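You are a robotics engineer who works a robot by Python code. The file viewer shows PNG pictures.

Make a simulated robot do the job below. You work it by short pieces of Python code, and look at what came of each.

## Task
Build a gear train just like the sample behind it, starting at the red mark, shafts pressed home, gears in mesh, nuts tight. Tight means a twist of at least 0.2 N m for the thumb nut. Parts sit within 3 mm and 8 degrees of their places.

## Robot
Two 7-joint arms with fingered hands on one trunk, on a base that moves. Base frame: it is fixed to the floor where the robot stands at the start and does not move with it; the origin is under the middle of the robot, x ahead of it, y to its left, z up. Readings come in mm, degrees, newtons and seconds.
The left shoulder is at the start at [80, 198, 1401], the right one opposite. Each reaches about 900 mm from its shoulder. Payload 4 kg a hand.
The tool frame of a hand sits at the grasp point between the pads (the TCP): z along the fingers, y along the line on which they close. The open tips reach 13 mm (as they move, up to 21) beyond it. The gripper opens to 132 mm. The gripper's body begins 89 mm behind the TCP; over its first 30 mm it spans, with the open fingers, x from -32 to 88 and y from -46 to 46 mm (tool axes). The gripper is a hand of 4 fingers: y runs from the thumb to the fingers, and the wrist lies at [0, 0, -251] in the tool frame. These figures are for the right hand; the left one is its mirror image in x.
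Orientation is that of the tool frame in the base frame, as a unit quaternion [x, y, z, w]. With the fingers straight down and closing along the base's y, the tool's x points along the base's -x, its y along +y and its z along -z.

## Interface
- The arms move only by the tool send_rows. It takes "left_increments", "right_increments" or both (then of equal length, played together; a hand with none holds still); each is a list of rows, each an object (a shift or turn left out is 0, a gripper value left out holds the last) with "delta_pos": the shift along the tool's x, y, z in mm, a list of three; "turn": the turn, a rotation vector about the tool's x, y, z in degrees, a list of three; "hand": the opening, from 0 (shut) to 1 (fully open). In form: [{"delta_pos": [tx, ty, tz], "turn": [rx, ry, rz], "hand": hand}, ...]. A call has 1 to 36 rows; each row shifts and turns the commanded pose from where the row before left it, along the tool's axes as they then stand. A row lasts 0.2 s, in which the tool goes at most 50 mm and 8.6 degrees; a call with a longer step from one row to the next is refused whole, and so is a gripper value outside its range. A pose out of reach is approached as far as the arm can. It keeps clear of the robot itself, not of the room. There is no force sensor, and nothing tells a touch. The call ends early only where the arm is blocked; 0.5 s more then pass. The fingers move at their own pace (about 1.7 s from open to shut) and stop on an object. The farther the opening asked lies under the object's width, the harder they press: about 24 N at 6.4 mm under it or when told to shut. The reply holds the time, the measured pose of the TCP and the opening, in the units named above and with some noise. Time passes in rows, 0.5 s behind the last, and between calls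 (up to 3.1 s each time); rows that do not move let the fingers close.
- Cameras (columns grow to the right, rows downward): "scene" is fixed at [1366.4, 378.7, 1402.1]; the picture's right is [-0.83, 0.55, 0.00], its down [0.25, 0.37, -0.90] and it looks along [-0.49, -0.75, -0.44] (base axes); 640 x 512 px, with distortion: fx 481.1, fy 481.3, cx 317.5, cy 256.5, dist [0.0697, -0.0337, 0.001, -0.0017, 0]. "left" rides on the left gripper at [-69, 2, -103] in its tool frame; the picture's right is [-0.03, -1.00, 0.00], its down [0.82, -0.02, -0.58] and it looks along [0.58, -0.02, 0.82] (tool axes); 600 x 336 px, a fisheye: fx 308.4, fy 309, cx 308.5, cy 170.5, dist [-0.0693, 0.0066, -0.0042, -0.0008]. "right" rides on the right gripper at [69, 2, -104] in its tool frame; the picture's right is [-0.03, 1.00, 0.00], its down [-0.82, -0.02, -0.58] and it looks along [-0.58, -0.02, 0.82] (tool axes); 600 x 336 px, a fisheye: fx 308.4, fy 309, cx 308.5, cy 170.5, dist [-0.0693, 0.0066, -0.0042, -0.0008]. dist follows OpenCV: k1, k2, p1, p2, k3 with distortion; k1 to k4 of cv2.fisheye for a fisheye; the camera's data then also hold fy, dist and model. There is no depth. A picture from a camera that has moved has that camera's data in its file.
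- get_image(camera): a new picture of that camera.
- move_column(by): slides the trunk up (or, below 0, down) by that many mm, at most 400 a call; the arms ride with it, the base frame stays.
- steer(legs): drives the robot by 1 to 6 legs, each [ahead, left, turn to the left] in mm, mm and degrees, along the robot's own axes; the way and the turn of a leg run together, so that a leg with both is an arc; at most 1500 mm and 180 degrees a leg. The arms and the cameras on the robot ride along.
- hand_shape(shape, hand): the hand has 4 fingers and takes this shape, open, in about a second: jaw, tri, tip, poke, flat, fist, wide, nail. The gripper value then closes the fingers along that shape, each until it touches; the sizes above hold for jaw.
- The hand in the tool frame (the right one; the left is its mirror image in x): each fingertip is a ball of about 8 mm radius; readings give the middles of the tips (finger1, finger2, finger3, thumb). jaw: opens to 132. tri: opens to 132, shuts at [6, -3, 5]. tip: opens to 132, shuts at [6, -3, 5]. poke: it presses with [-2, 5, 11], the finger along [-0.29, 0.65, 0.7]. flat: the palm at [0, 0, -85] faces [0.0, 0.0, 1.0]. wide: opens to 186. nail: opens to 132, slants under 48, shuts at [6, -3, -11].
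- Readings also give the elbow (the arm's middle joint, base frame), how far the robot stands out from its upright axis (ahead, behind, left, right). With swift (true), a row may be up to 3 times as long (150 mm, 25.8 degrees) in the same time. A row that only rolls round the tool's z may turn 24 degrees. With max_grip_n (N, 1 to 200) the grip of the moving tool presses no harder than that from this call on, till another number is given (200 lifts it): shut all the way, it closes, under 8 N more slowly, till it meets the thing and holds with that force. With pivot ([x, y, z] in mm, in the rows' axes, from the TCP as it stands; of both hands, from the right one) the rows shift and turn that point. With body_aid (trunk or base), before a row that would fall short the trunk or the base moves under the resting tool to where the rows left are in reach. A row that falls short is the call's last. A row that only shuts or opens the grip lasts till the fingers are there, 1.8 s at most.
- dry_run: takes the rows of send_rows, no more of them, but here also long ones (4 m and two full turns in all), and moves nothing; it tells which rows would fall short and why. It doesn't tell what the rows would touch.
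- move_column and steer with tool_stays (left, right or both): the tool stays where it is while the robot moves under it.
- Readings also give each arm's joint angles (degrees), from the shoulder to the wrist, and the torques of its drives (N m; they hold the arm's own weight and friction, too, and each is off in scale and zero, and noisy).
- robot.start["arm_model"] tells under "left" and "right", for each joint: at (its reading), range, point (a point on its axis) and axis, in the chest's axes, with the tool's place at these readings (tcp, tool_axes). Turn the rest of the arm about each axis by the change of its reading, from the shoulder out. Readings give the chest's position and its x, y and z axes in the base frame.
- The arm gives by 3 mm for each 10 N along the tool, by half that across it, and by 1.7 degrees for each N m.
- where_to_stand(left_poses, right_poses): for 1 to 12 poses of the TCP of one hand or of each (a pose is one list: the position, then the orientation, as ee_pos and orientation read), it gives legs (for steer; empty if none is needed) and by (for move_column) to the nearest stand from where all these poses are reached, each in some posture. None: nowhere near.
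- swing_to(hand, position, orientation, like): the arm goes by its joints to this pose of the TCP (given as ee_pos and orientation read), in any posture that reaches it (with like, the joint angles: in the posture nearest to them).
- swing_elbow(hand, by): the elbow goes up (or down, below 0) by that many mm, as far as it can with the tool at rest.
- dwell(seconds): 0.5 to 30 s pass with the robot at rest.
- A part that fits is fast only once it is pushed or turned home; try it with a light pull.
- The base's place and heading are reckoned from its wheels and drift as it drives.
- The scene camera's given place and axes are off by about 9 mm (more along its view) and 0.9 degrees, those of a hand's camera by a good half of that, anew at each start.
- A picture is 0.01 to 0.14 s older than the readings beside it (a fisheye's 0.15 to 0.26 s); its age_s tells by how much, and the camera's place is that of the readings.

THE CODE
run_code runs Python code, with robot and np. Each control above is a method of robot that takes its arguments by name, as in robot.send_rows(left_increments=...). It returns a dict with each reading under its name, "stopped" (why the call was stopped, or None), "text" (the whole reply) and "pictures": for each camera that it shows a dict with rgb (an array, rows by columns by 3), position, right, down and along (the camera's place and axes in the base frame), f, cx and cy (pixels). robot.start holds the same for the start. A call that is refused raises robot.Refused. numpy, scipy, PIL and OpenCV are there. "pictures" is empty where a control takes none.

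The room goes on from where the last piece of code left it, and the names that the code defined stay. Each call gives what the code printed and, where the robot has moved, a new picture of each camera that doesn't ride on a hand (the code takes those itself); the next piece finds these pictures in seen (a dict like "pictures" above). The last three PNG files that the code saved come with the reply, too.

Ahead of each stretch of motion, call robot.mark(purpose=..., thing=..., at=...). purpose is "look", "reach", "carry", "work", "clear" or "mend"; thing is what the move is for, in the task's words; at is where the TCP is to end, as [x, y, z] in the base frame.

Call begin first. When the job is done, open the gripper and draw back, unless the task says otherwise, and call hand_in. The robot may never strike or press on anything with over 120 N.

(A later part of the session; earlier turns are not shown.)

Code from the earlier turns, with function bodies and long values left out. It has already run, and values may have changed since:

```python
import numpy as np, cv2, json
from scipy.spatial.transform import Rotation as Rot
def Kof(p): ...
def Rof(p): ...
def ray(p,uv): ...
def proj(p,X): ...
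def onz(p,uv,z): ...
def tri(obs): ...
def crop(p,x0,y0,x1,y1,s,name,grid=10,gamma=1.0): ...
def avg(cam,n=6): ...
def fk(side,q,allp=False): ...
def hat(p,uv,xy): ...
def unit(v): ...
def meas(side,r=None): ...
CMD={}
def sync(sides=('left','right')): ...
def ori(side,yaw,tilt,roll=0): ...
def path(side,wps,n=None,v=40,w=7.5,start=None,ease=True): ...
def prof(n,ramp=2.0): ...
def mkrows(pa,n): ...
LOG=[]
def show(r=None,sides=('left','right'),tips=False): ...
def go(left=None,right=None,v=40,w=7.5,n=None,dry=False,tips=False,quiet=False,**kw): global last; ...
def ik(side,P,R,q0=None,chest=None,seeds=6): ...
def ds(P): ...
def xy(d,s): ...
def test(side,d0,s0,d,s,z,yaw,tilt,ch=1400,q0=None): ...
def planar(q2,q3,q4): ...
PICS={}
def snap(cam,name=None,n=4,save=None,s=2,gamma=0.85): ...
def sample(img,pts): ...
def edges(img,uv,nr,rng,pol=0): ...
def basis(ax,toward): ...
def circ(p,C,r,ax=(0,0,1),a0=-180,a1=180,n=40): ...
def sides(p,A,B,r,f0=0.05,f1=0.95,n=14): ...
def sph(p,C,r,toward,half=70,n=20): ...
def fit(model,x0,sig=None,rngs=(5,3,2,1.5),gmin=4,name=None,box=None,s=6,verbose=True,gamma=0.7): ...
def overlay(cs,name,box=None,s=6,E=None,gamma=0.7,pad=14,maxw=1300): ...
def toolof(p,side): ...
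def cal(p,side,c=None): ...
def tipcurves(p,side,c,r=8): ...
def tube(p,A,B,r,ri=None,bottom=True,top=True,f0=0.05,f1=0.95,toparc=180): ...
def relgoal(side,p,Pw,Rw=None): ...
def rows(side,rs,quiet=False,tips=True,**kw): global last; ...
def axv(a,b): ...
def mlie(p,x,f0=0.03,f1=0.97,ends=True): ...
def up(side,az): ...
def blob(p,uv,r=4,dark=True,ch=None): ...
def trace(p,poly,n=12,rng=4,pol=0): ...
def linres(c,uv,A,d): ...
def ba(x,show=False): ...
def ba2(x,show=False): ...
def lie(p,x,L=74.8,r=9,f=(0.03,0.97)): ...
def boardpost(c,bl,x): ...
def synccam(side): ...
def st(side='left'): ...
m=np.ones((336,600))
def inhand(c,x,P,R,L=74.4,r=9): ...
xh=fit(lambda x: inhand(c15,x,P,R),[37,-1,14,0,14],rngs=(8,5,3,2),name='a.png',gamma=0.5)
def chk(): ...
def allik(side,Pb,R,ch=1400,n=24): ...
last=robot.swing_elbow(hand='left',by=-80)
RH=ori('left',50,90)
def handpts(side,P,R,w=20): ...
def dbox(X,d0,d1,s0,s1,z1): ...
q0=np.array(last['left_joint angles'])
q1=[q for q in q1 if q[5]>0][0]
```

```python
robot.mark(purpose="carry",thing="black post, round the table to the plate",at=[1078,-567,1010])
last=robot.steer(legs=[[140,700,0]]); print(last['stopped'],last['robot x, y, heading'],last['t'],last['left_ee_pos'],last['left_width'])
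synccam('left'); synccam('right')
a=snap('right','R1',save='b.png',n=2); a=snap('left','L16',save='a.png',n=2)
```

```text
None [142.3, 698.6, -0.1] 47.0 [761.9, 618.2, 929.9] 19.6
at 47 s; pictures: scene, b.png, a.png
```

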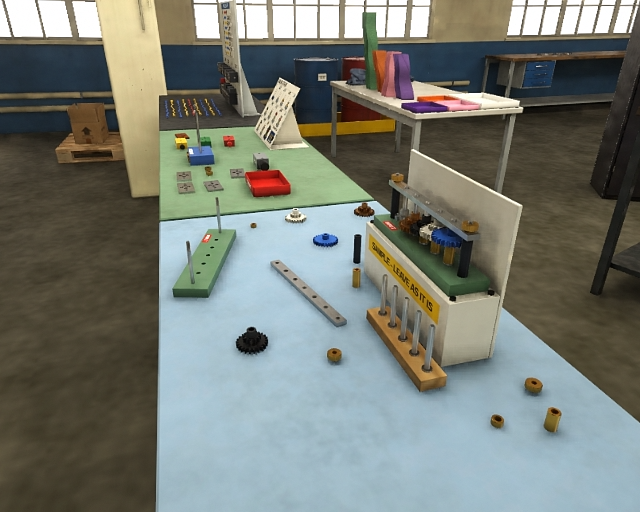

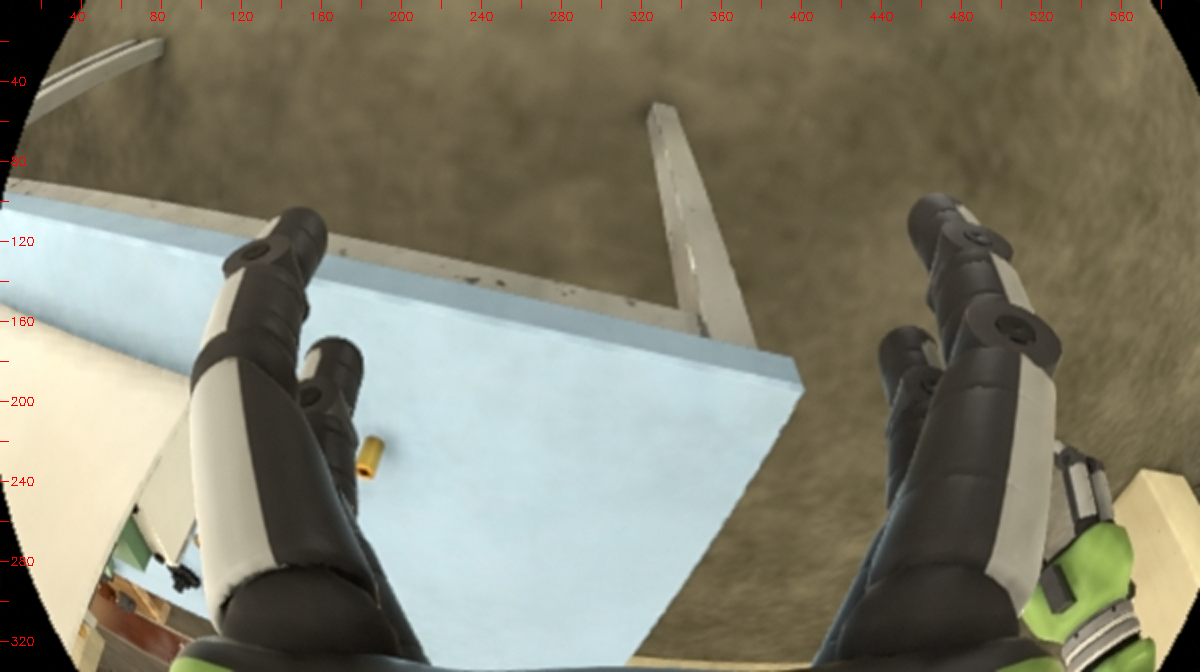

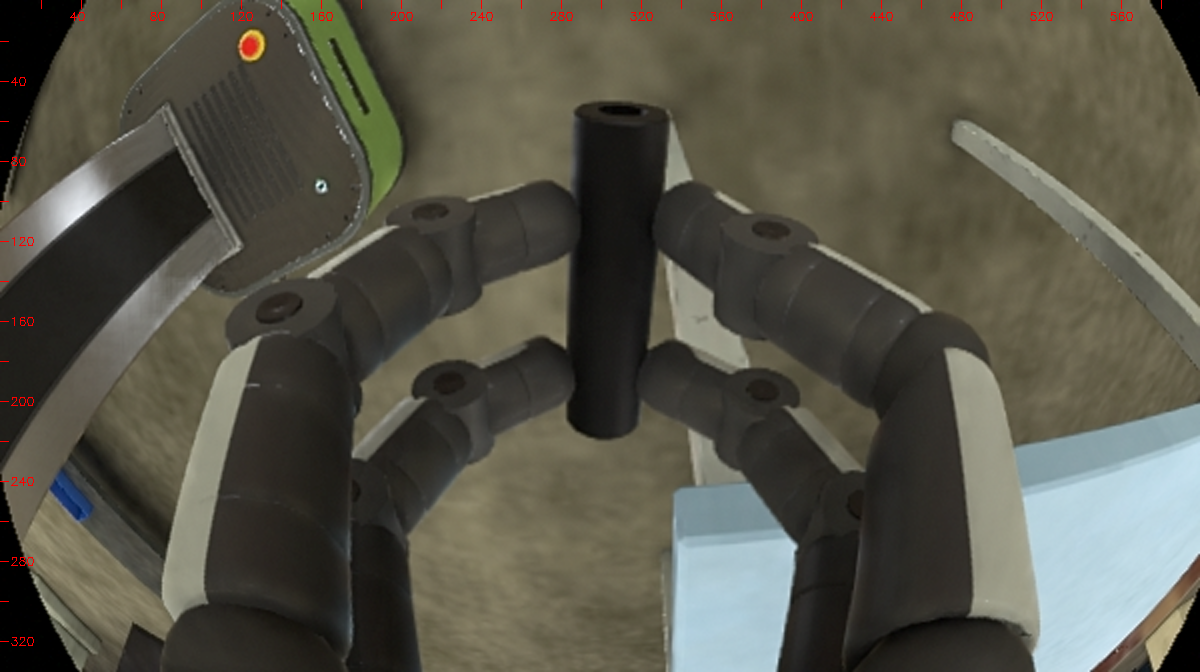

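```python
p=PICS['L16']; c=cal(p,'left'); c['mask']=m; P,R=toolof(p,'left')
x=fit(lambda x: inhand(c,x,P,R),xh,rngs=(5,3,2)); print(last['left_fingertips'])
r1=cal(PICS['R1'],'right')
print(onz(r1,(401,194),858),onz(r1,(314,332),858),onz(r1,(570,235),0),onz(r1,(592,238),0),onz(r1,(556,253),0))
print(onz(r1,(340,329),0),onz(r1,(400,331),0))
```

```text
fit [36.72 -2.49 13.23  0.47 12.25] sd [0.2  0.12 1.23 0.13 0.26] rms 0.24
[[-18.0, 11.8, 2.8], [18.0, 14.5, 4.2], [17.8, -14.9, 4.7], [-18.0, -16.1, 4.1]]
[728.84 436.29 858.  ] [1169.72  306.46  858.  ] [2095.11 2687.34    0.  ] [2288.17 3357.99    0.  ] [2328.35 2628.64    0.  ]
[3024.27  520.4     0.  ] [3218.57 1121.68    0.  ]
at 47 s; pictures: none, as the robot has not moved
```

```python
def B2W(v,pose=None):
    x,y,h=pose or last['robot x, y, heading']; return Rot.from_euler('z',h,degrees=True).apply(np.array(v,float))+[x,y,0]
def RZ(h): return Rot.from_euler('z',h,degrees=True).as_matrix()
h=last['robot x, y, heading'][2]
Pt=B2W([540,340,1060]); Rt=RZ(h)@RH
last=robot.swing_to(hand='left',position=Pt.tolist(),orientation=Rot.from_matrix(Rt).as_quat().tolist(),like=[-10,-20,25,88,72,70,-23])
CMD['left']=(Pt,Rt); show(last,['left'],True)
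p=snap('left','L17',save='a.png',n=3); c=cal(p,'left'); c['mask']=m; P,R=toolof(p,'left')
x=fit(lambda x: inhand(c,x,P,R),x,rngs=(5,3,2))
```

```text
t 52.8 stopped None
left [ 682.4 1038.6 1060.4] err [-0.49  0.94  0.4 ] [0.01 0.18 0.04] w 20.1 q [-9.8, 1.9, -17.8, 112.0, 74.0, 70.8, -26.8] tq [0.34, 7.05, 8.19, 7.41, -1.26, -0.59, -0.06]
  tips tri [[-18.0, 11.8, 2.8], [18.0, 14.5, 4.2], [17.8, -14.9, 4.7], [-18.0, -16.1, 4.1]]
fit [36.61 -2.23 11.17  0.36 12.96] sd [0.19 0.09 1.   0.12 0.26] rms 0.21
at 53 s; pictures: scene, a.png
```

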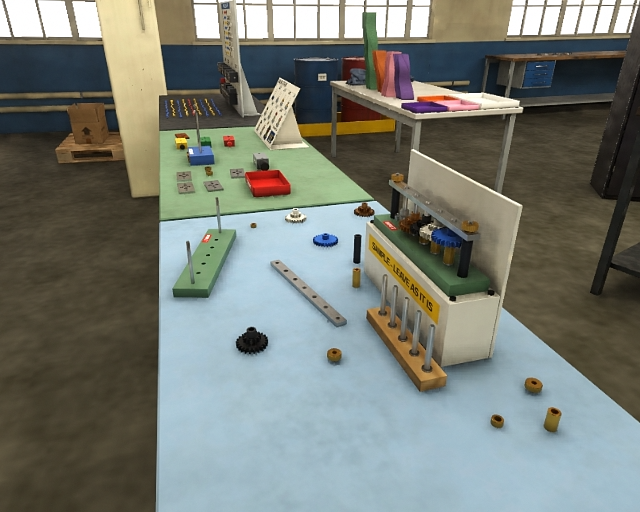

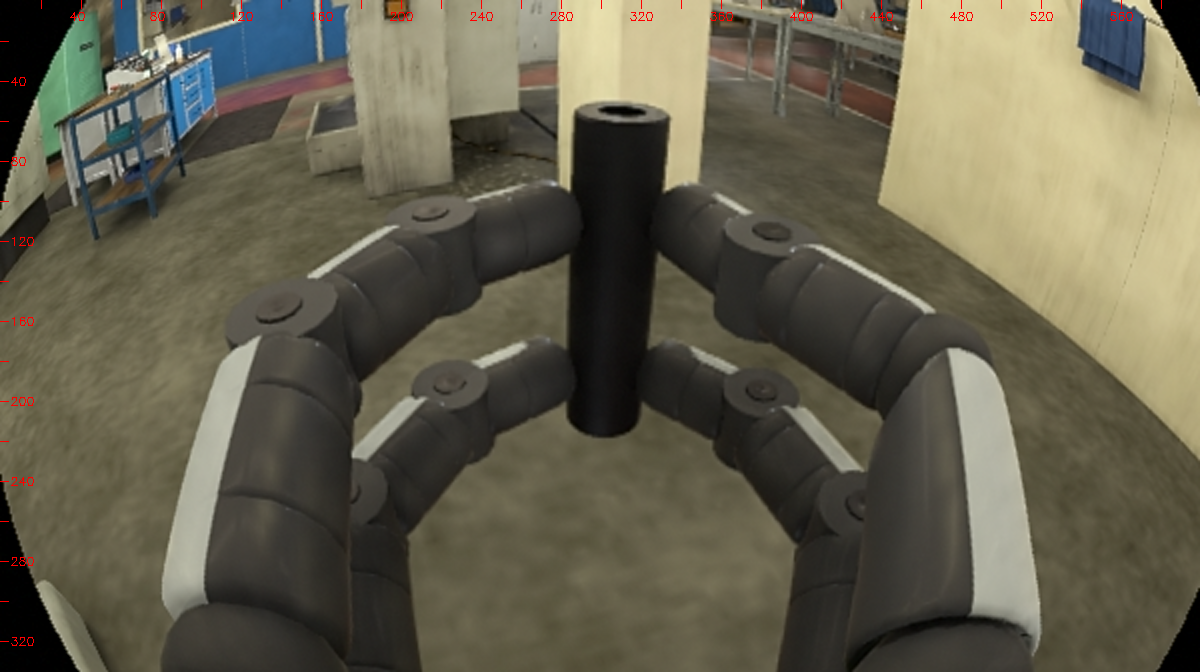

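```python
def leg(a,b):
    th=np.radians(b[2]-a[2]); d=RZ(-a[2])[:2,:2]@(np.array(b[:2])-a[:2])
    V=np.eye(2) if abs(th)<1e-6 else np.array([[np.sin(th),-(1-np.cos(th))],[1-np.cos(th),np.sin(th)]])/th
    return [*np.linalg.solve(V,d).round(1).tolist(),round(float(b[2]-a[2]),2)]
def along(a,l,f):
    th=np.radians(l[2]*f); V=np.eye(2) if abs(th)<1e-6 else np.array([[np.sin(th),-(1-np.cos(th))],[1-np.cos(th),np.sin(th)]])/th
    return [*(np.array(a[:2])+RZ(a[2])[:2,:2]@V@np.array(l[:2])*f),a[2]+l[2]*f]
def pose(d,s,h): return [*xy(d,s),h]
def rel(side):
    x,y,h=last['robot x, y, heading']; P,R=CMD[side]; return RZ(-h)@(P-[x,y,0]),RZ(-h)@R
def drive(legs,**kw):
    global last
    rl={s:rel(s) for s in CMD}; last=robot.steer(legs=legs,**kw); LOG.append(last); x,y,h=last['robot x, y, heading']
    for s in CMD:
        if kw.get('tool_stays') not in (s,'both'): CMD[s]=(RZ(h)@rl[s][0]+[x,y,0],RZ(h)@rl[s][1])
    print('stopped',last['stopped'],'pose',x,y,h,'ds',ds([x,y]),'t',last['t'])
W=[last['robot x, y, heading'],pose(480,1900,-85),pose(-430,1450,-165),pose(-490,780,-197.3)]
for a,b in zip(W,W[1:]):
    l=leg(a,b); print(l)
    for f in (.25,.5,.75,1):
        ps=along(a,l,f); q=ds(ps); dd=np.hypot(max(0,-q[0],q[0]-700),max(0,q[1]-1290))
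        print('  ',q,'table %.0f'%dd,[round(dbox(B2W(handpts(s,*rel(s),w=132),ps),470,580,465,840,1150)) for s in CMD])
drive([leg(W[0],W[1])])
p=snap('left','L18',save='a.png',n=2); q=snap('right','R2',save='b.png',n=2); print(last['left_width'])
```

```text
[608.5, 931.0, -84.9]
   [1218.96 1615.35] table 613 [868, 379]
   [1014.46 1801.4 ] table 600 [873, 443]
   [ 756.48 1900.8 ] table 613 [837, 493]
   [ 480.01 1900.05] table 610 [762, 522]
[167.1, 1089.9, -80.0]
   [ 206.31 1917.63] table 628 [745, 636]
   [ -56.91 1840.59] table 554 [702, 700]
   [-277.91 1678.16] table 477 [634, 739]
   [-430.02 1449.95] table 459 [544, 751]
[131.6, 668.8, -32.3]
   [-480.44 1287.38] table 480 [516, 711]
   [-507.54 1119.28] table 508 [474, 671]
   [-510.76  949.05] table 511 [418, 633]
   [-490.03  780.05] table 490 [349, 596]
stopped None pose 1131.7 955.4 -84.9 ds [ 474.89 1908.74] t 59.0
7.2
at 59 s; pictures: scene, a.png, b.png
```

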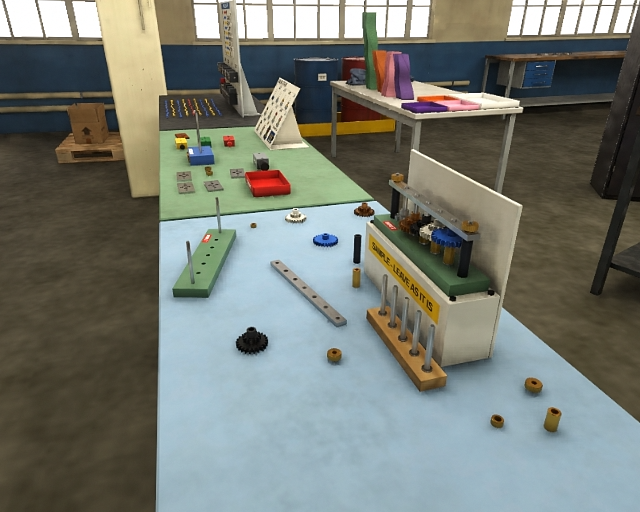

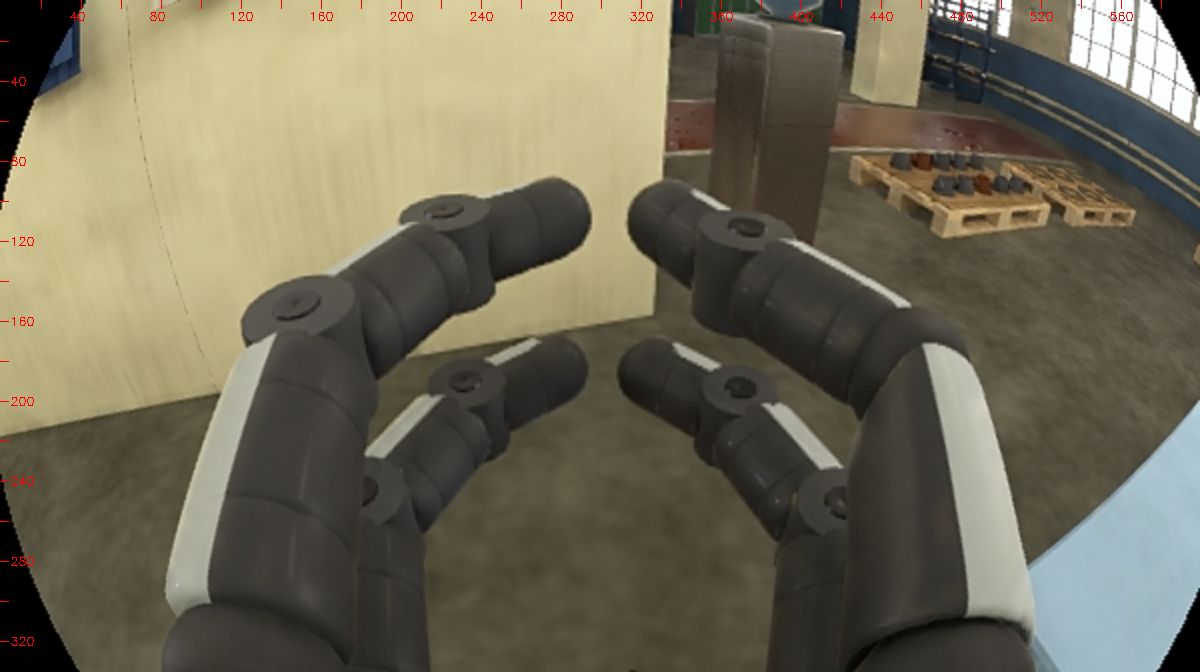

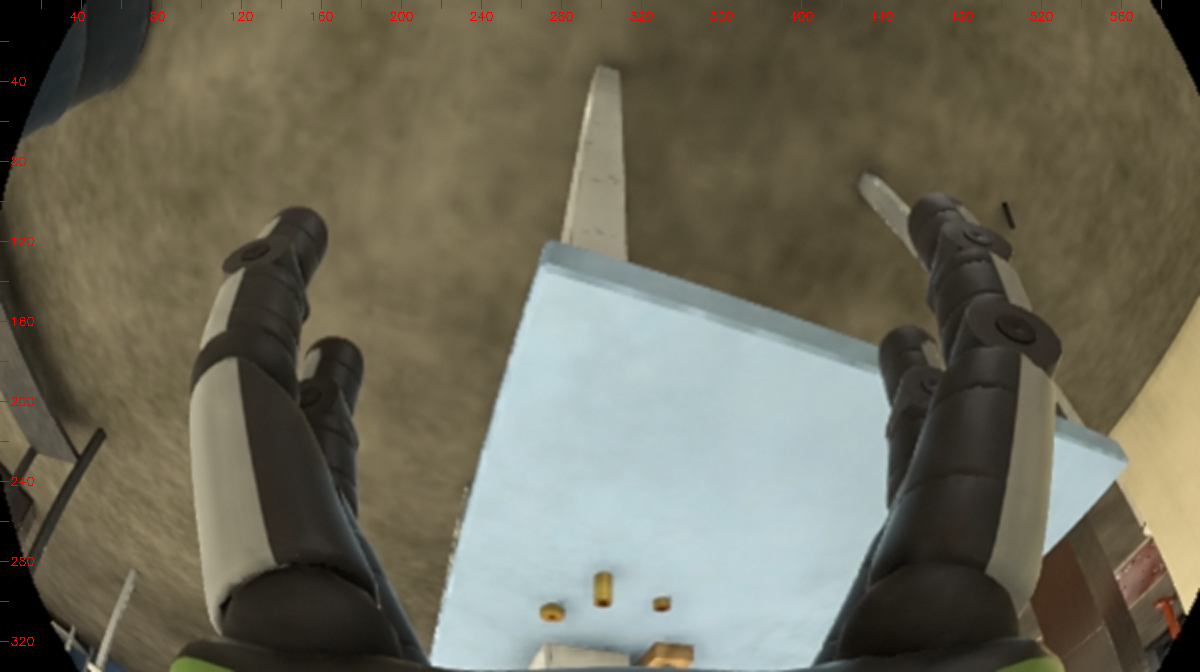

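```python
last=robot.dwell(seconds=1.0)
p=snap('left','L19',n=4); q=snap('right','R3',n=6)
r2=cal(PICS['R2'],'right'); r3=cal(q,'right'); l19=cal(p,'left')
crop(q,460,70,560,150,8,'a.png',gamma=0.7); crop(p,260,280,380,336,6,'b.png',gamma=0.7)
print(onz(r2,(501.5,101),9),onz(r2,(505.5,114),9)); print(onz(l19,(317,335),9))
print('legs',onz(r3,(303,34),0),onz(r3,(434,87),0),'corners',onz(r3,(271,130),858),onz(r3,(563,229),858))
print('col thing',onz(l19,(405,125),0),onz(l19,(327,157),0),onz(l19,(0,218),0))
print(last['robot x, y, heading'],last['left_fingertips'])
```

```text
[1727.26  244.35    9.  ] [1779.73  181.58    9.  ]
[1790.74  184.95    9.  ]
legs [769.71 408.79   0.  ] [1339.65  245.66    0.  ] corners [742.97 436.26 858.  ] [1395.62  248.44  858.  ]
col thing [ 2798.59 -1480.17     0.  ] [2762.23 -603.32    0.  ] [3541.14 2098.04    0.  ]
[1131.7, 955.4, -84.9] [[-18.2, 10.7, 4.5], [18.0, 11.3, 5.7], [18.3, -10.1, 5.4], [-18.0, -12.2, 4.7]]
at 60 s; pictures: scene, a.png, b.png
```

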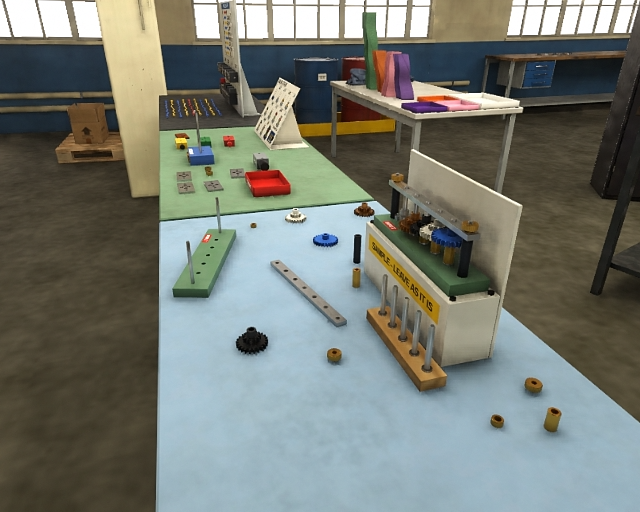

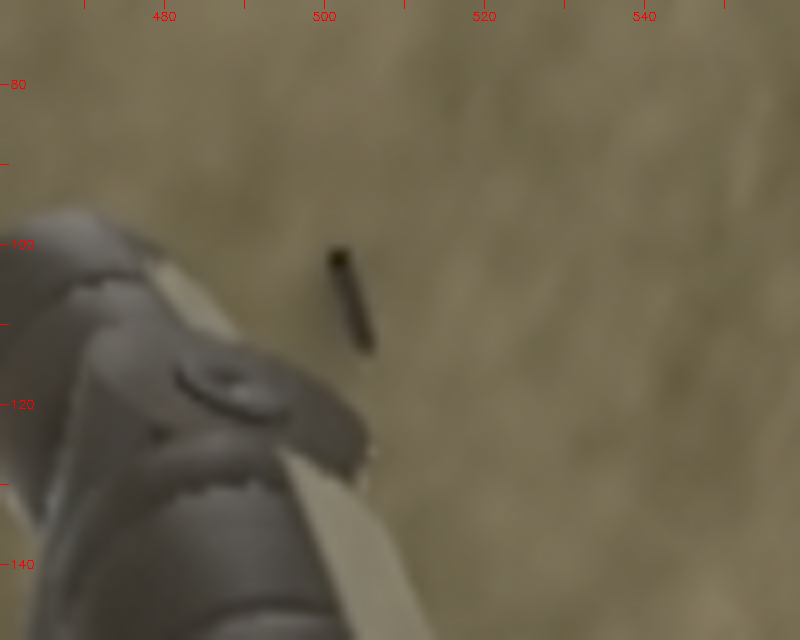

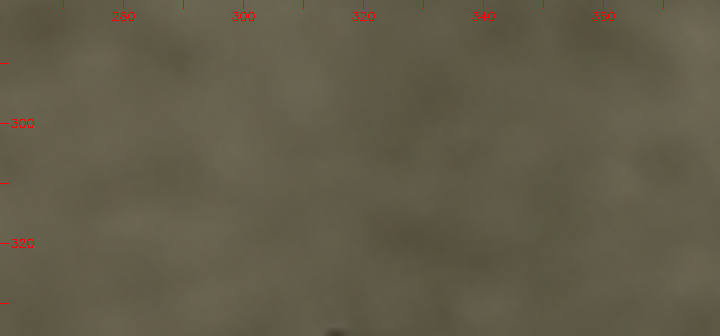

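```python
PF=np.array([1757,210.]); hh=-107.3
ctr=PF-RZ(hh)[:2,:2]@[470,190]
a=last['robot x, y, heading']; l=leg(a,[*ctr,hh]); print(l,ds(ctr))
for f in (.25,.5,.75,1): print(ds(along(a,l,f)))
robot.mark(purpose="mend",thing="black post on the floor",at=[*PF,15])
drive([l])
RF=up('left',132); g=np.r_[PF,930]
r=go(left=[(g,RF,0.45)],dry=True)
if 'every row' in r['text']: go(left=[(g,RF,0.45)]); print(last['left_elbow'],last['right_elbow'],last['trunk travel left (down, up)'])
q=snap('right','R4',save='b.png',n=2); p=snap('left','L20',save='a.png',n=2)
```

```text
[177.9, 609.8, -22.4] [-153.89 1854.12]
[ 316.43 1918.26]
[ 157.8  1912.27]
[   0.51 1890.83]
[-153.93 1854.14]
stopped None pose 1714.1 718.8 -106.5 ds [-151.62 1857.15] t 63.9
rows 25 left hand would fall short: row 10, 11, 12, 13, 14, 15, 16, 17, 18, 19, 20, 22, 23, 24 (row 10: joint 5 at its end (1 is at the shoulder); short by 7.0 mm and 7.0 degrees; another posture of the arm reaches the last pose; with body_aid the robot looks for a place from which the rows are in reach)
left fingertips at the last pose, as now bent (base frame): [[1739.0, 216.0, 925.0], [1763.0, 190.0, 925.0], [1779.0, 205.0, 925.0], [1755.0, 232.0, 926.0]]
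at 64 s; pictures: scene, b.png, a.png
```

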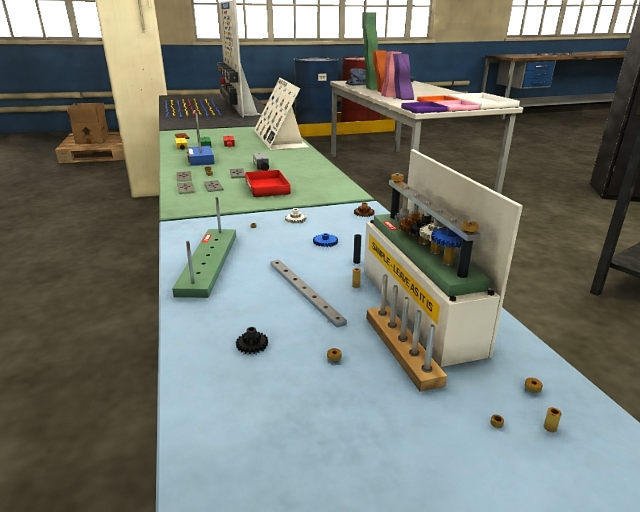

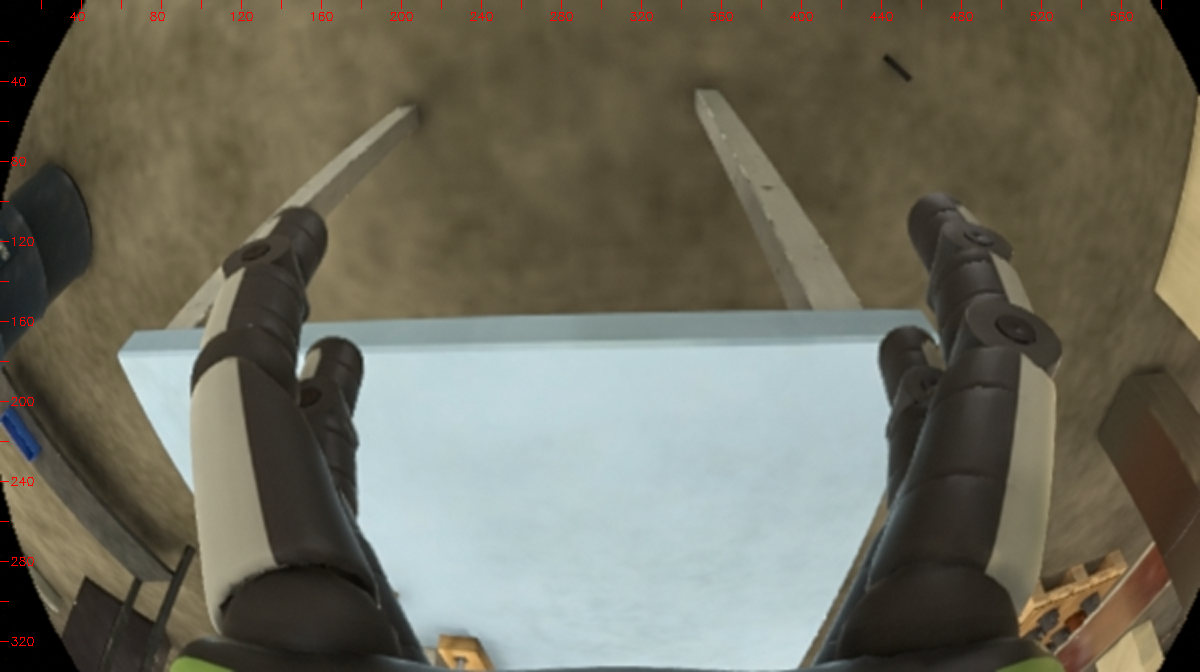

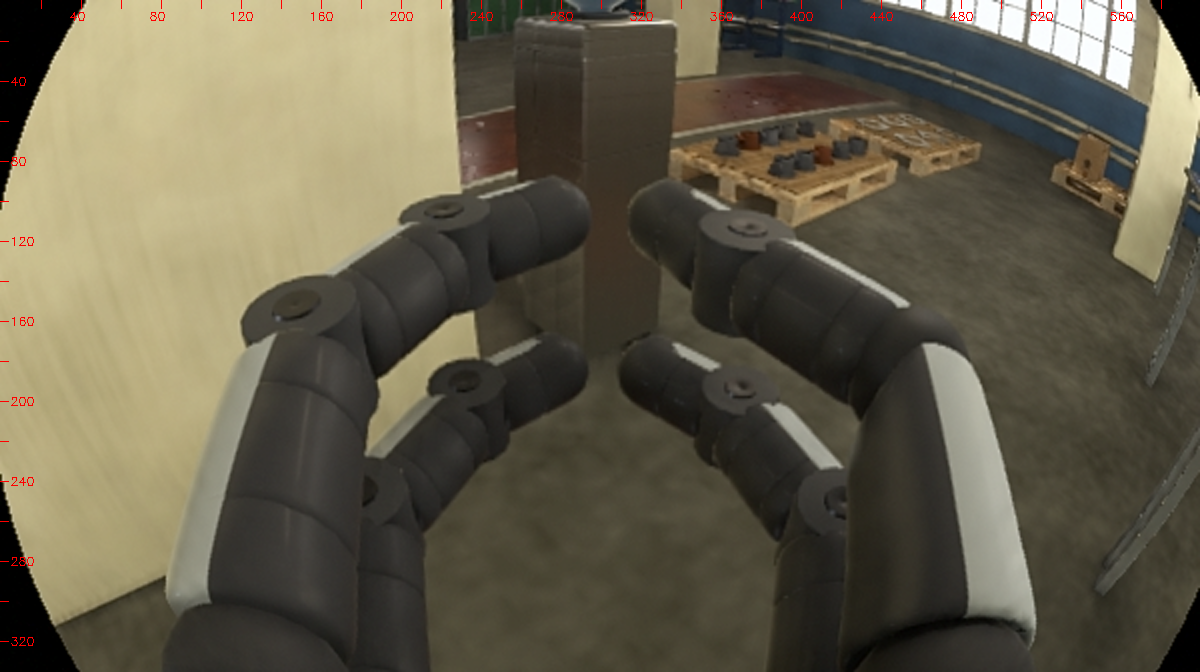

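```python
r4=cal(PICS['R4'],'right'); e1,e2=onz(r4,(441.5,28.5),9),onz(r4,(454.5,39),9); print(e1,e2,np.linalg.norm(e1-e2))
print('table end',ds(onz(r4,(320,171),858)),'right hand',ds(CMD['right'][0]))
PF=(e1+e2)[:2]/2; az=np.degrees(np.arctan2(*(e2-e1)[1::-1])); print(PF,az)
RF=up('left',az); g=np.r_[PF,900]
r=go(left=[(g,RF,0.45)],dry=True)
if 'every row' in r['text']:
    go(left=[(g,RF,0.45)]); print(last['left_elbow'],last['right_elbow'],last['trunk travel left (down, up)'])
    def column(by,**kw):
        global last
        z0=last['chest position'][2]; pz={s:meas(s)[0] for s in CMD}; last=robot.move_column(by=by,**kw); LOG.append(last)
        for s in CMD:
            if kw.get('tool_stays') not in (s,'both'): CMD[s]=(CMD[s][0]+[0,0,by],CMD[s][1])
        print('column',last['stopped'],last['chest position'],last['trunk travel left (down, up)'],[meas(s)[0]-CMD[s][0] for s in CMD])
    column(-400)
    p=snap('left','L21',save='a.png',n=2)
```

```text
[1731.12  234.67    9.  ] [1784.01  180.47    9.  ] 75.7253760129421
table end [ 209.67 1301.18] right hand [ 228.91 1466.73]
[1757.57  207.57] -45.700224225651674
rows 14 every row is in reach
left fingertips at the last pose, as now bent (base frame): [[1780.0, 203.0, 895.0], [1754.0, 228.0, 895.0], [1739.0, 213.0, 895.0], [1763.0, 187.0, 895.0]]
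t 67.1 stopped None
left [1759.3  208.9  899.4] err [ 1.73  1.33 -0.6 ] [ 0.21 -0.09  0.67] w 58.7 q [-1.6, 16.3, -10.9, 105.2, 123.2, 143.9, -84.3] tq [0.58, 10.53, 9.29, 5.77, -0.04, 0.01, -0.05]
[1850.4, 493.9, 1079.3] [1448.3, 647.1, 1214.7] [-813.0, 27.0]
column None [1711.6, 716.2, 1006.5] [-413.0, 427.0] [array([1.93, 0.23, 0.4 ]), array([ 2.18, -5.26,  2.5 ])]
at 72 s; pictures: scene, a.png
```

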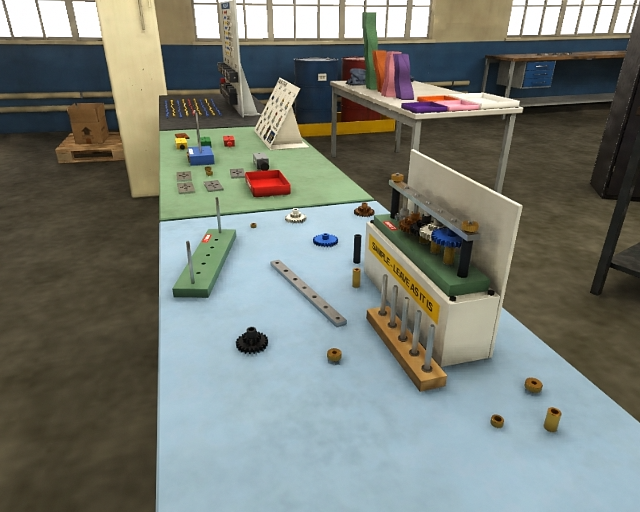

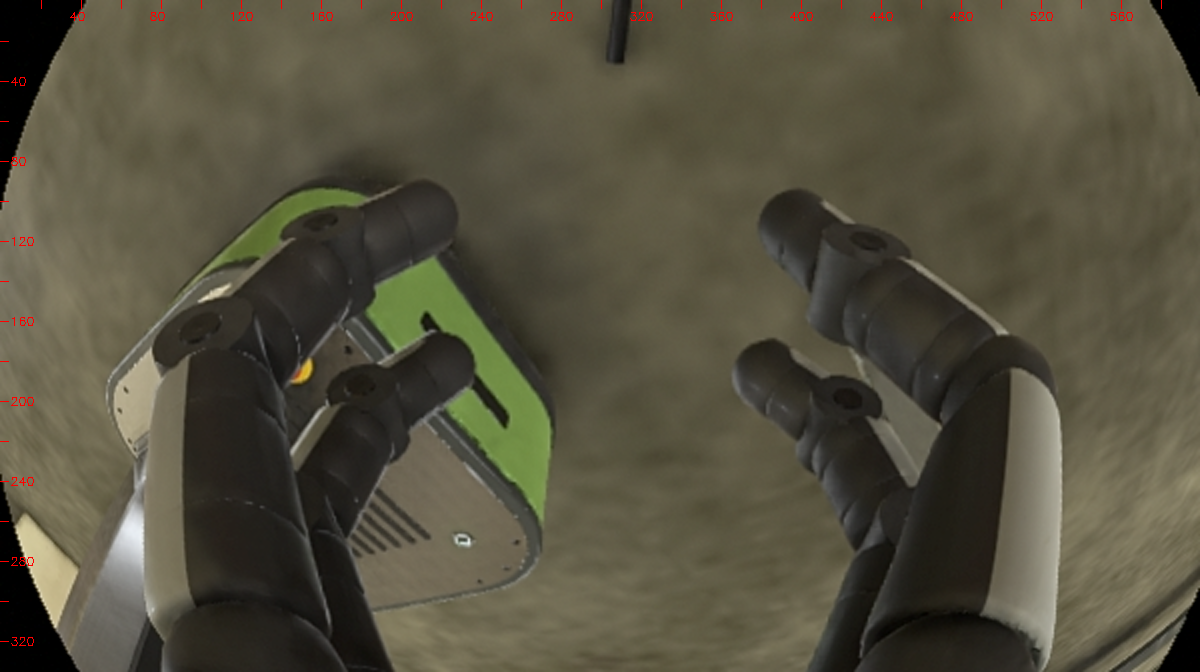

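```python
column(-320)
g=CMD['left'][0]+[0,0,-120]
r=go(left=[(g,None,0.33),(g+[0,0,-50],None,0.33)],dry=True)
p=snap('left','L22',save='a.png',n=3); print(last['left_elbow'],last['left_ee_pos'])
```

```text
column None [1712.0, 716.6, 684.3] [-93.0, 747.0] [array([2.23, 0.03, 0.8 ]), array([ 2.98, -5.76,  1.3 ])]
rows 6 every row is in reach
left fingertips at the last pose, as now bent (base frame): [[1798.0, 222.0, 5.0], [1772.0, 247.0, 5.0], [1720.0, 195.0, 5.0], [1745.0, 169.0, 5.0]]
[1850.4, 490.2, 359.0] [1759.8, 207.6, 180.8]
at 77 s; pictures: scene, a.png
```

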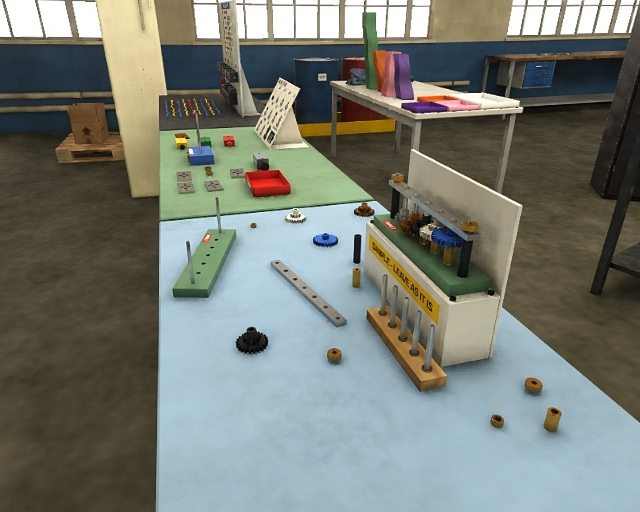

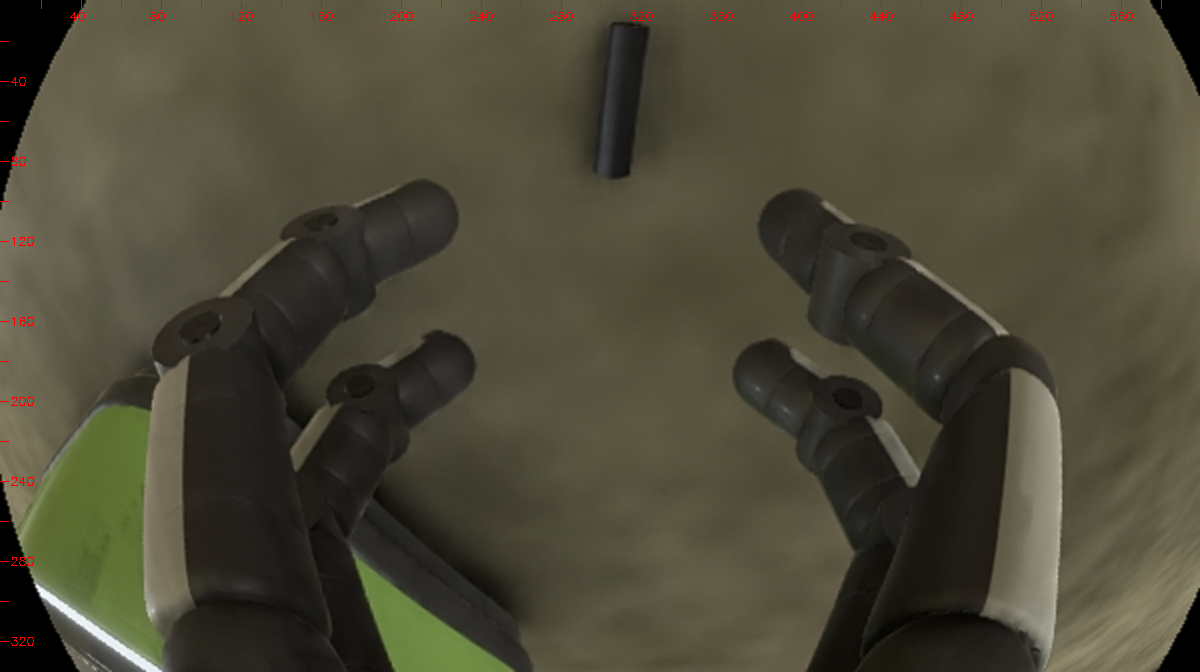

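```python
L22=PICS['L22']; c=cal(L22,'left'); a,b=onz(c,(314,11),9),onz(c,(305.5,85),9)
xf=fit(lambda x: lie(c,[x[0],x[1],x[4],x[2]],x[3],x[4]),[*((a+b)/2)[:2],np.arctan2(*(a-b)[1::-1]),72,8.7],rngs=(4,3,2),name='b.png'); print(c['position'])
P,R=toolof(L22,'left'); print(P-CMD['left'][0])
Rw=up('left',np.degrees(xf[2])); Pw=np.r_[xf[:2],42]
g,Rg=relgoal('left',L22,Pw,Rw); g[2]=42
go(left=[(g,Rg,0.3)],v=30); last=robot.dwell(seconds=0.5)
L23=snap('left','L23',save='a.png'); c=cal(L23,'left'); P,R=toolof(L23,'left'); print(P-CMD['left'][0])
x2=fit(lambda x: lie(c,x,xf[3],xf[4]),[xf[0],xf[1],xf[4],xf[2]],rngs=(8,5,3,2)); print((x2[:3]-P)@R)
```

```text
fit [1758.92  205.07   -0.87   72.92    7.59] sd [0.16 0.18 0.01 0.44 0.1 ] rms 0.21
[1804.66  162.51  282.44]
[1.39 2.35 1.64]
t 79.4 stopped None
left [1758.8  203.9   43. ] err [1.27 1.17 1.  ] [ 0.22 -0.11  0.72] w 38.5 q [-1.5, 19.8, -17.1, 81.7, 148.5, 101.5, -64.0] tq [-0.23, 11.03, 9.29, 5.73, -0.21, 0.02, 0.01]
[ 1.54  2.8  -0.09]
fit [1759.24  205.65    6.56   -0.87] sd [0.13 0.15 0.44 0.  ] rms 0.28
[ 0.01  0.13 35.34]
at 80 s; pictures: scene, b.png, a.png
```

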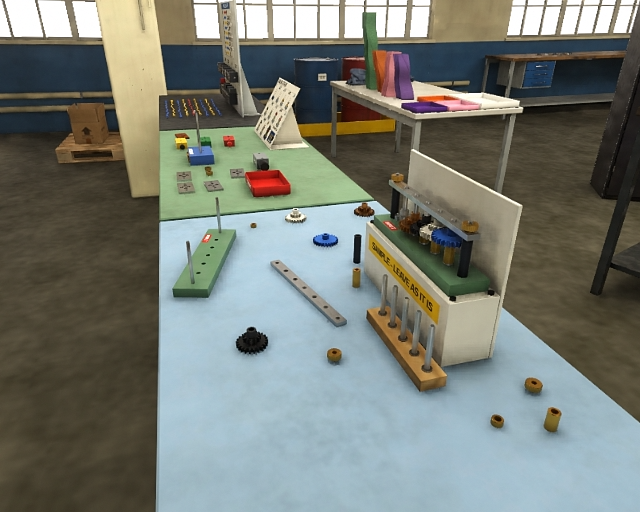

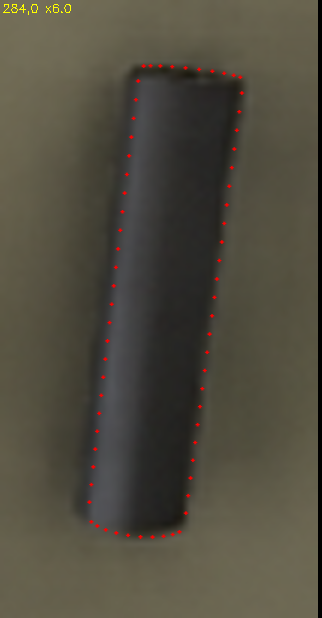

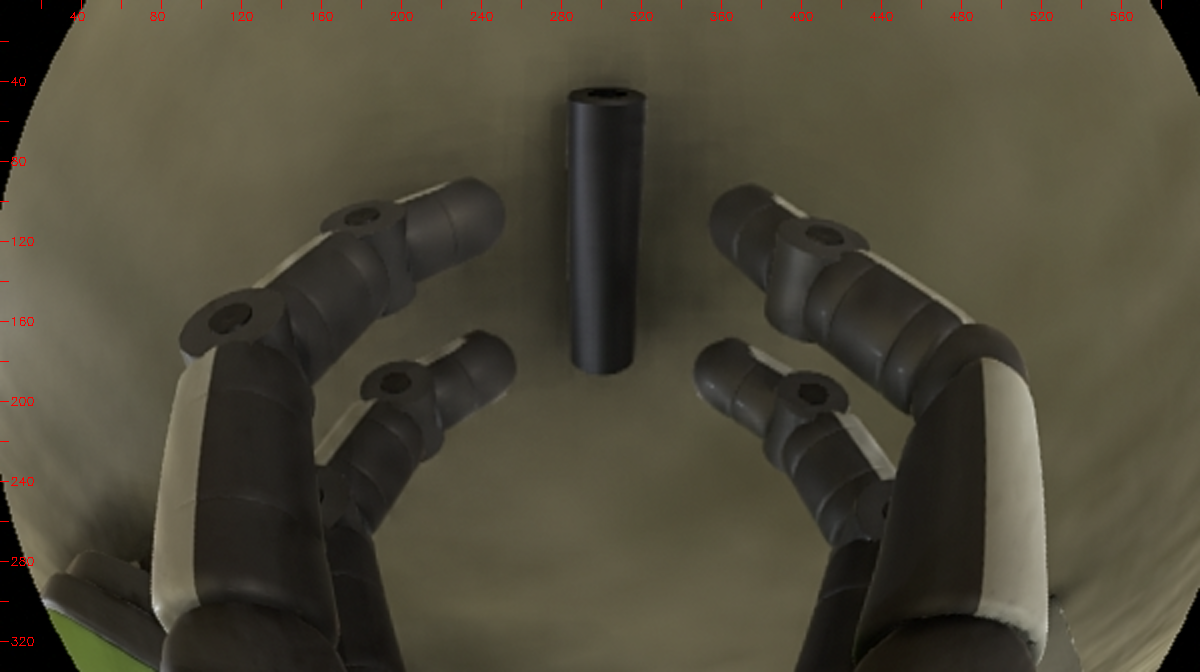

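```python
g=CMD['left'][0]+[0,0,-26.5]
go(left=[(g,None,0.18)],v=10,quiet=True); st()
def postrel():
    p=snap('left',n=3); c=cal(p,'left'); c['mask']=m; P,R=toolof(p,'left')
    x=fit(lambda x: inhand(c,x,P,R,72,8.7),[36,0,7,0,7],[50,50,50,50,50],rngs=(8,5,3,2),verbose=False); print('   post in tool',x); return p
p=postrel()
for i in range(2):
    rows('left',[([0,0,-1.5],),()],quiet=True); st(); p=postrel()
crop(p,200,30,420,240,4,'a.png',gamma=0.6)
```

```text
t 81.4 cam-tool [1758.66  204.9    16.48] rd-cmd [1.77 0.17 0.1 ] tq [0.23, 10.48, 9.2, 5.86] w 25.0 tipz [5.3, 5.4, 3.6, 5.5] ch 684.3
   post in tool [36.45  1.72  9.66  1.9   9.39]
t 82.2 cam-tool [1758.92  205.53   14.42] rd-cmd [ 1.47 -0.33  0.7 ] tq [0.25, 11.25, 8.77, 5.56] w 23.4 tipz [4.9, 5.8, 5.1, 4.5] ch 684.3
   post in tool [36.54  0.62 10.07  1.32  8.22]
t 82.7 cam-tool [1758.94  205.51   14.35] rd-cmd [ 1.37 -0.33  2.1 ] tq [0.12, 10.84, 8.78, 5.09] w 23.5 tipz [4.9, 5.8, 5.1, 4.5] ch 684.3
   post in tool [36.44  0.84  8.3   1.43  7.6 ]
at 83 s; pictures: scene, a.png
```

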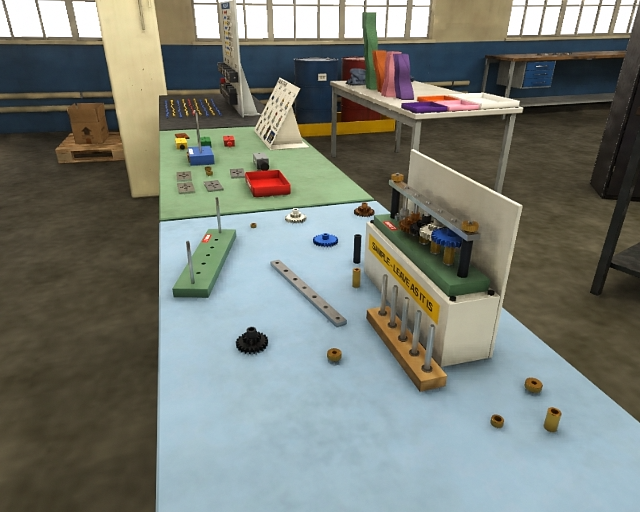

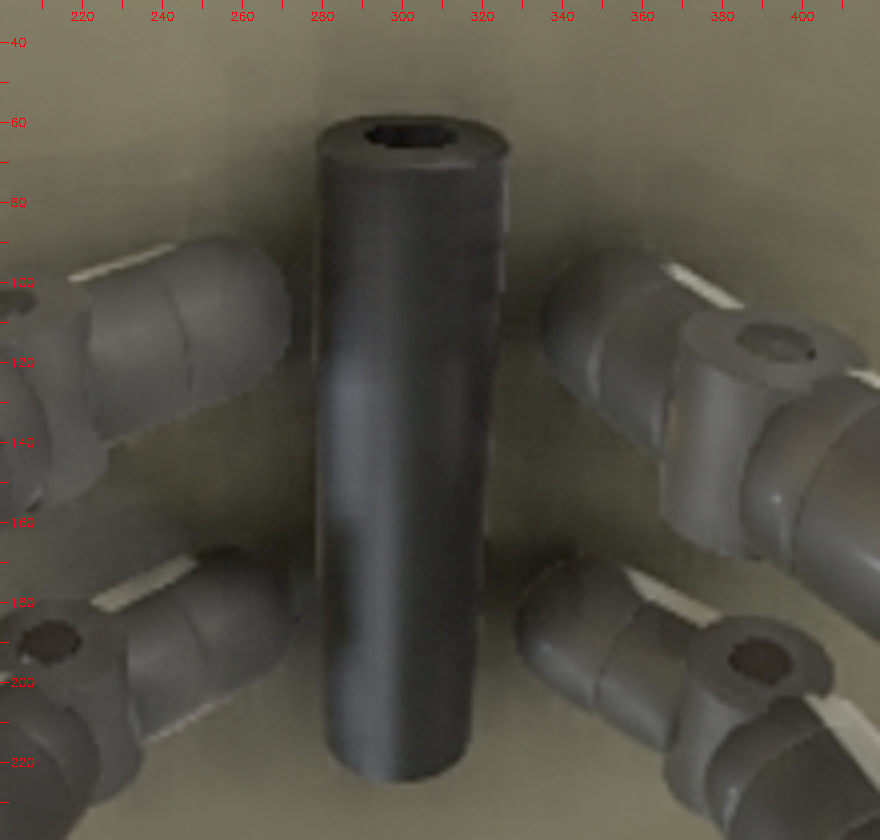

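```python
R=CMD['left'][1]
rows('left',[(R@np.array([0,1.0,1.5]),),()],quiet=True); st(); p=postrel(); print(last['left_fingertips'])
rows('left',[(None,0.09),(),()],quiet=True,max_grip_n=4); st(); p=postrel(); print(last['left_fingertips'])
crop(p,200,30,420,240,4,'a.png',gamma=0.6)
```

```text
t 83.2 cam-tool [1759.4   204.33   13.53] rd-cmd [ 1.1  -0.95  3.51] tq [1.26, 9.98, 7.94, 4.4] w 24.0 tipz [4.7, 5.8, 5.1, 4.5] ch 684.5
   post in tool [36.24  0.77  6.43  1.27  7.51]
[[-18.1, 18.8, 4.7], [17.5, 20.2, 5.8], [18.2, -20.3, 5.1], [-18.4, -20.1, 4.5]]
t 84.2 cam-tool [1759.96  205.86   14.58] rd-cmd [0.8  0.65 1.91] tq [0.25, 10.04, 8.01, 4.28] w 15.7 tipz [5.6, 5.3, 3.7, 4.5] ch 684.3
   post in tool [36.94 -0.83  6.47  3.37  7.21]
[[-17.8, 13.0, 5.6], [19.2, 17.0, 5.3], [18.6, -13.1, 3.7], [-17.6, -15.5, 4.5]]
at 84 s; pictures: scene, a.png
```

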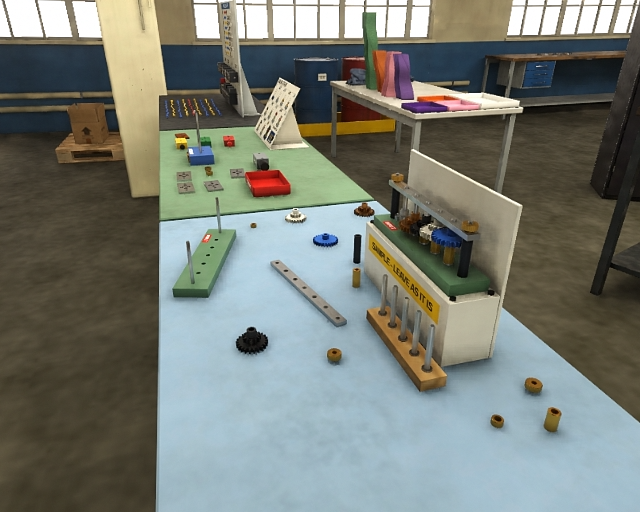

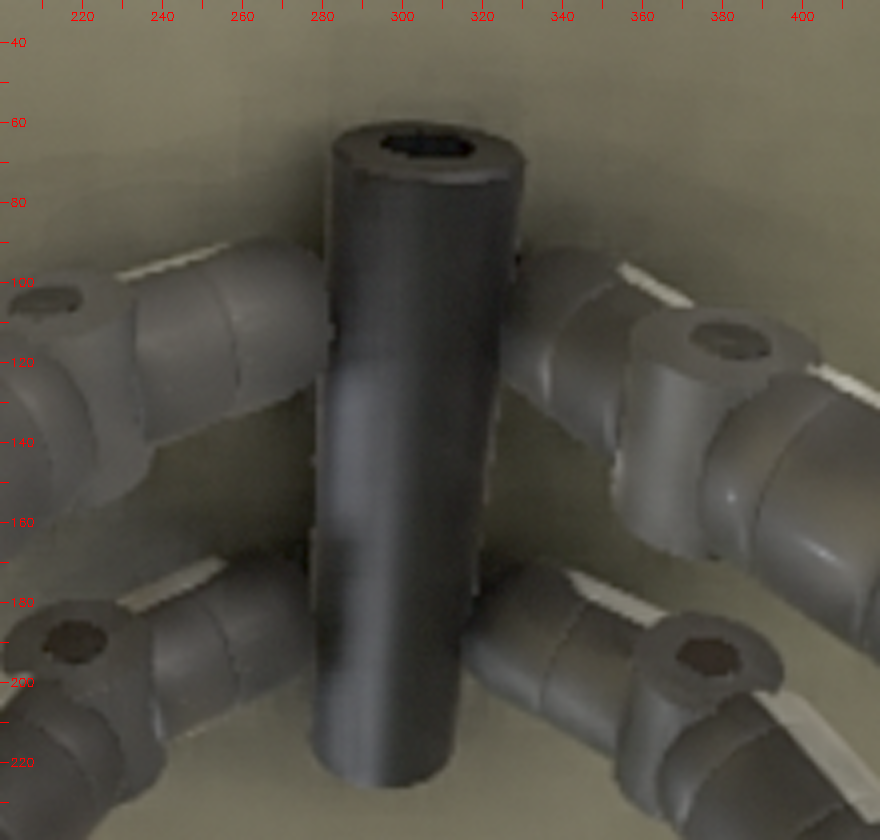

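```python
robot.mark(purpose="carry",thing="black post",at=[*PF,180])
rows('left',[([0,0,5],),([0,0,8],),([0,0,8],),([0,0,8],),()],quiet=True); st(); p=postrel(); print(last['left_fingertips'])
crop(p,200,30,420,240,4,'a.png',gamma=0.6)
```

```text
t 85.4 cam-tool [1759.59  206.93   41.58] rd-cmd [1.1  1.45 0.91] tq [0.38, 11.77, 9.58, 6.02] w 14.9 tipz [5.6, 4.5, 4.9, 4.5] ch 684.3
   post in tool [36.88 -0.65  6.68  1.55  7.94]
[[-17.8, 13.0, 5.6], [17.5, 15.2, 4.5], [17.7, -14.3, 4.9], [-17.6, -15.5, 4.5]]
at 85 s; pictures: scene, a.png
```

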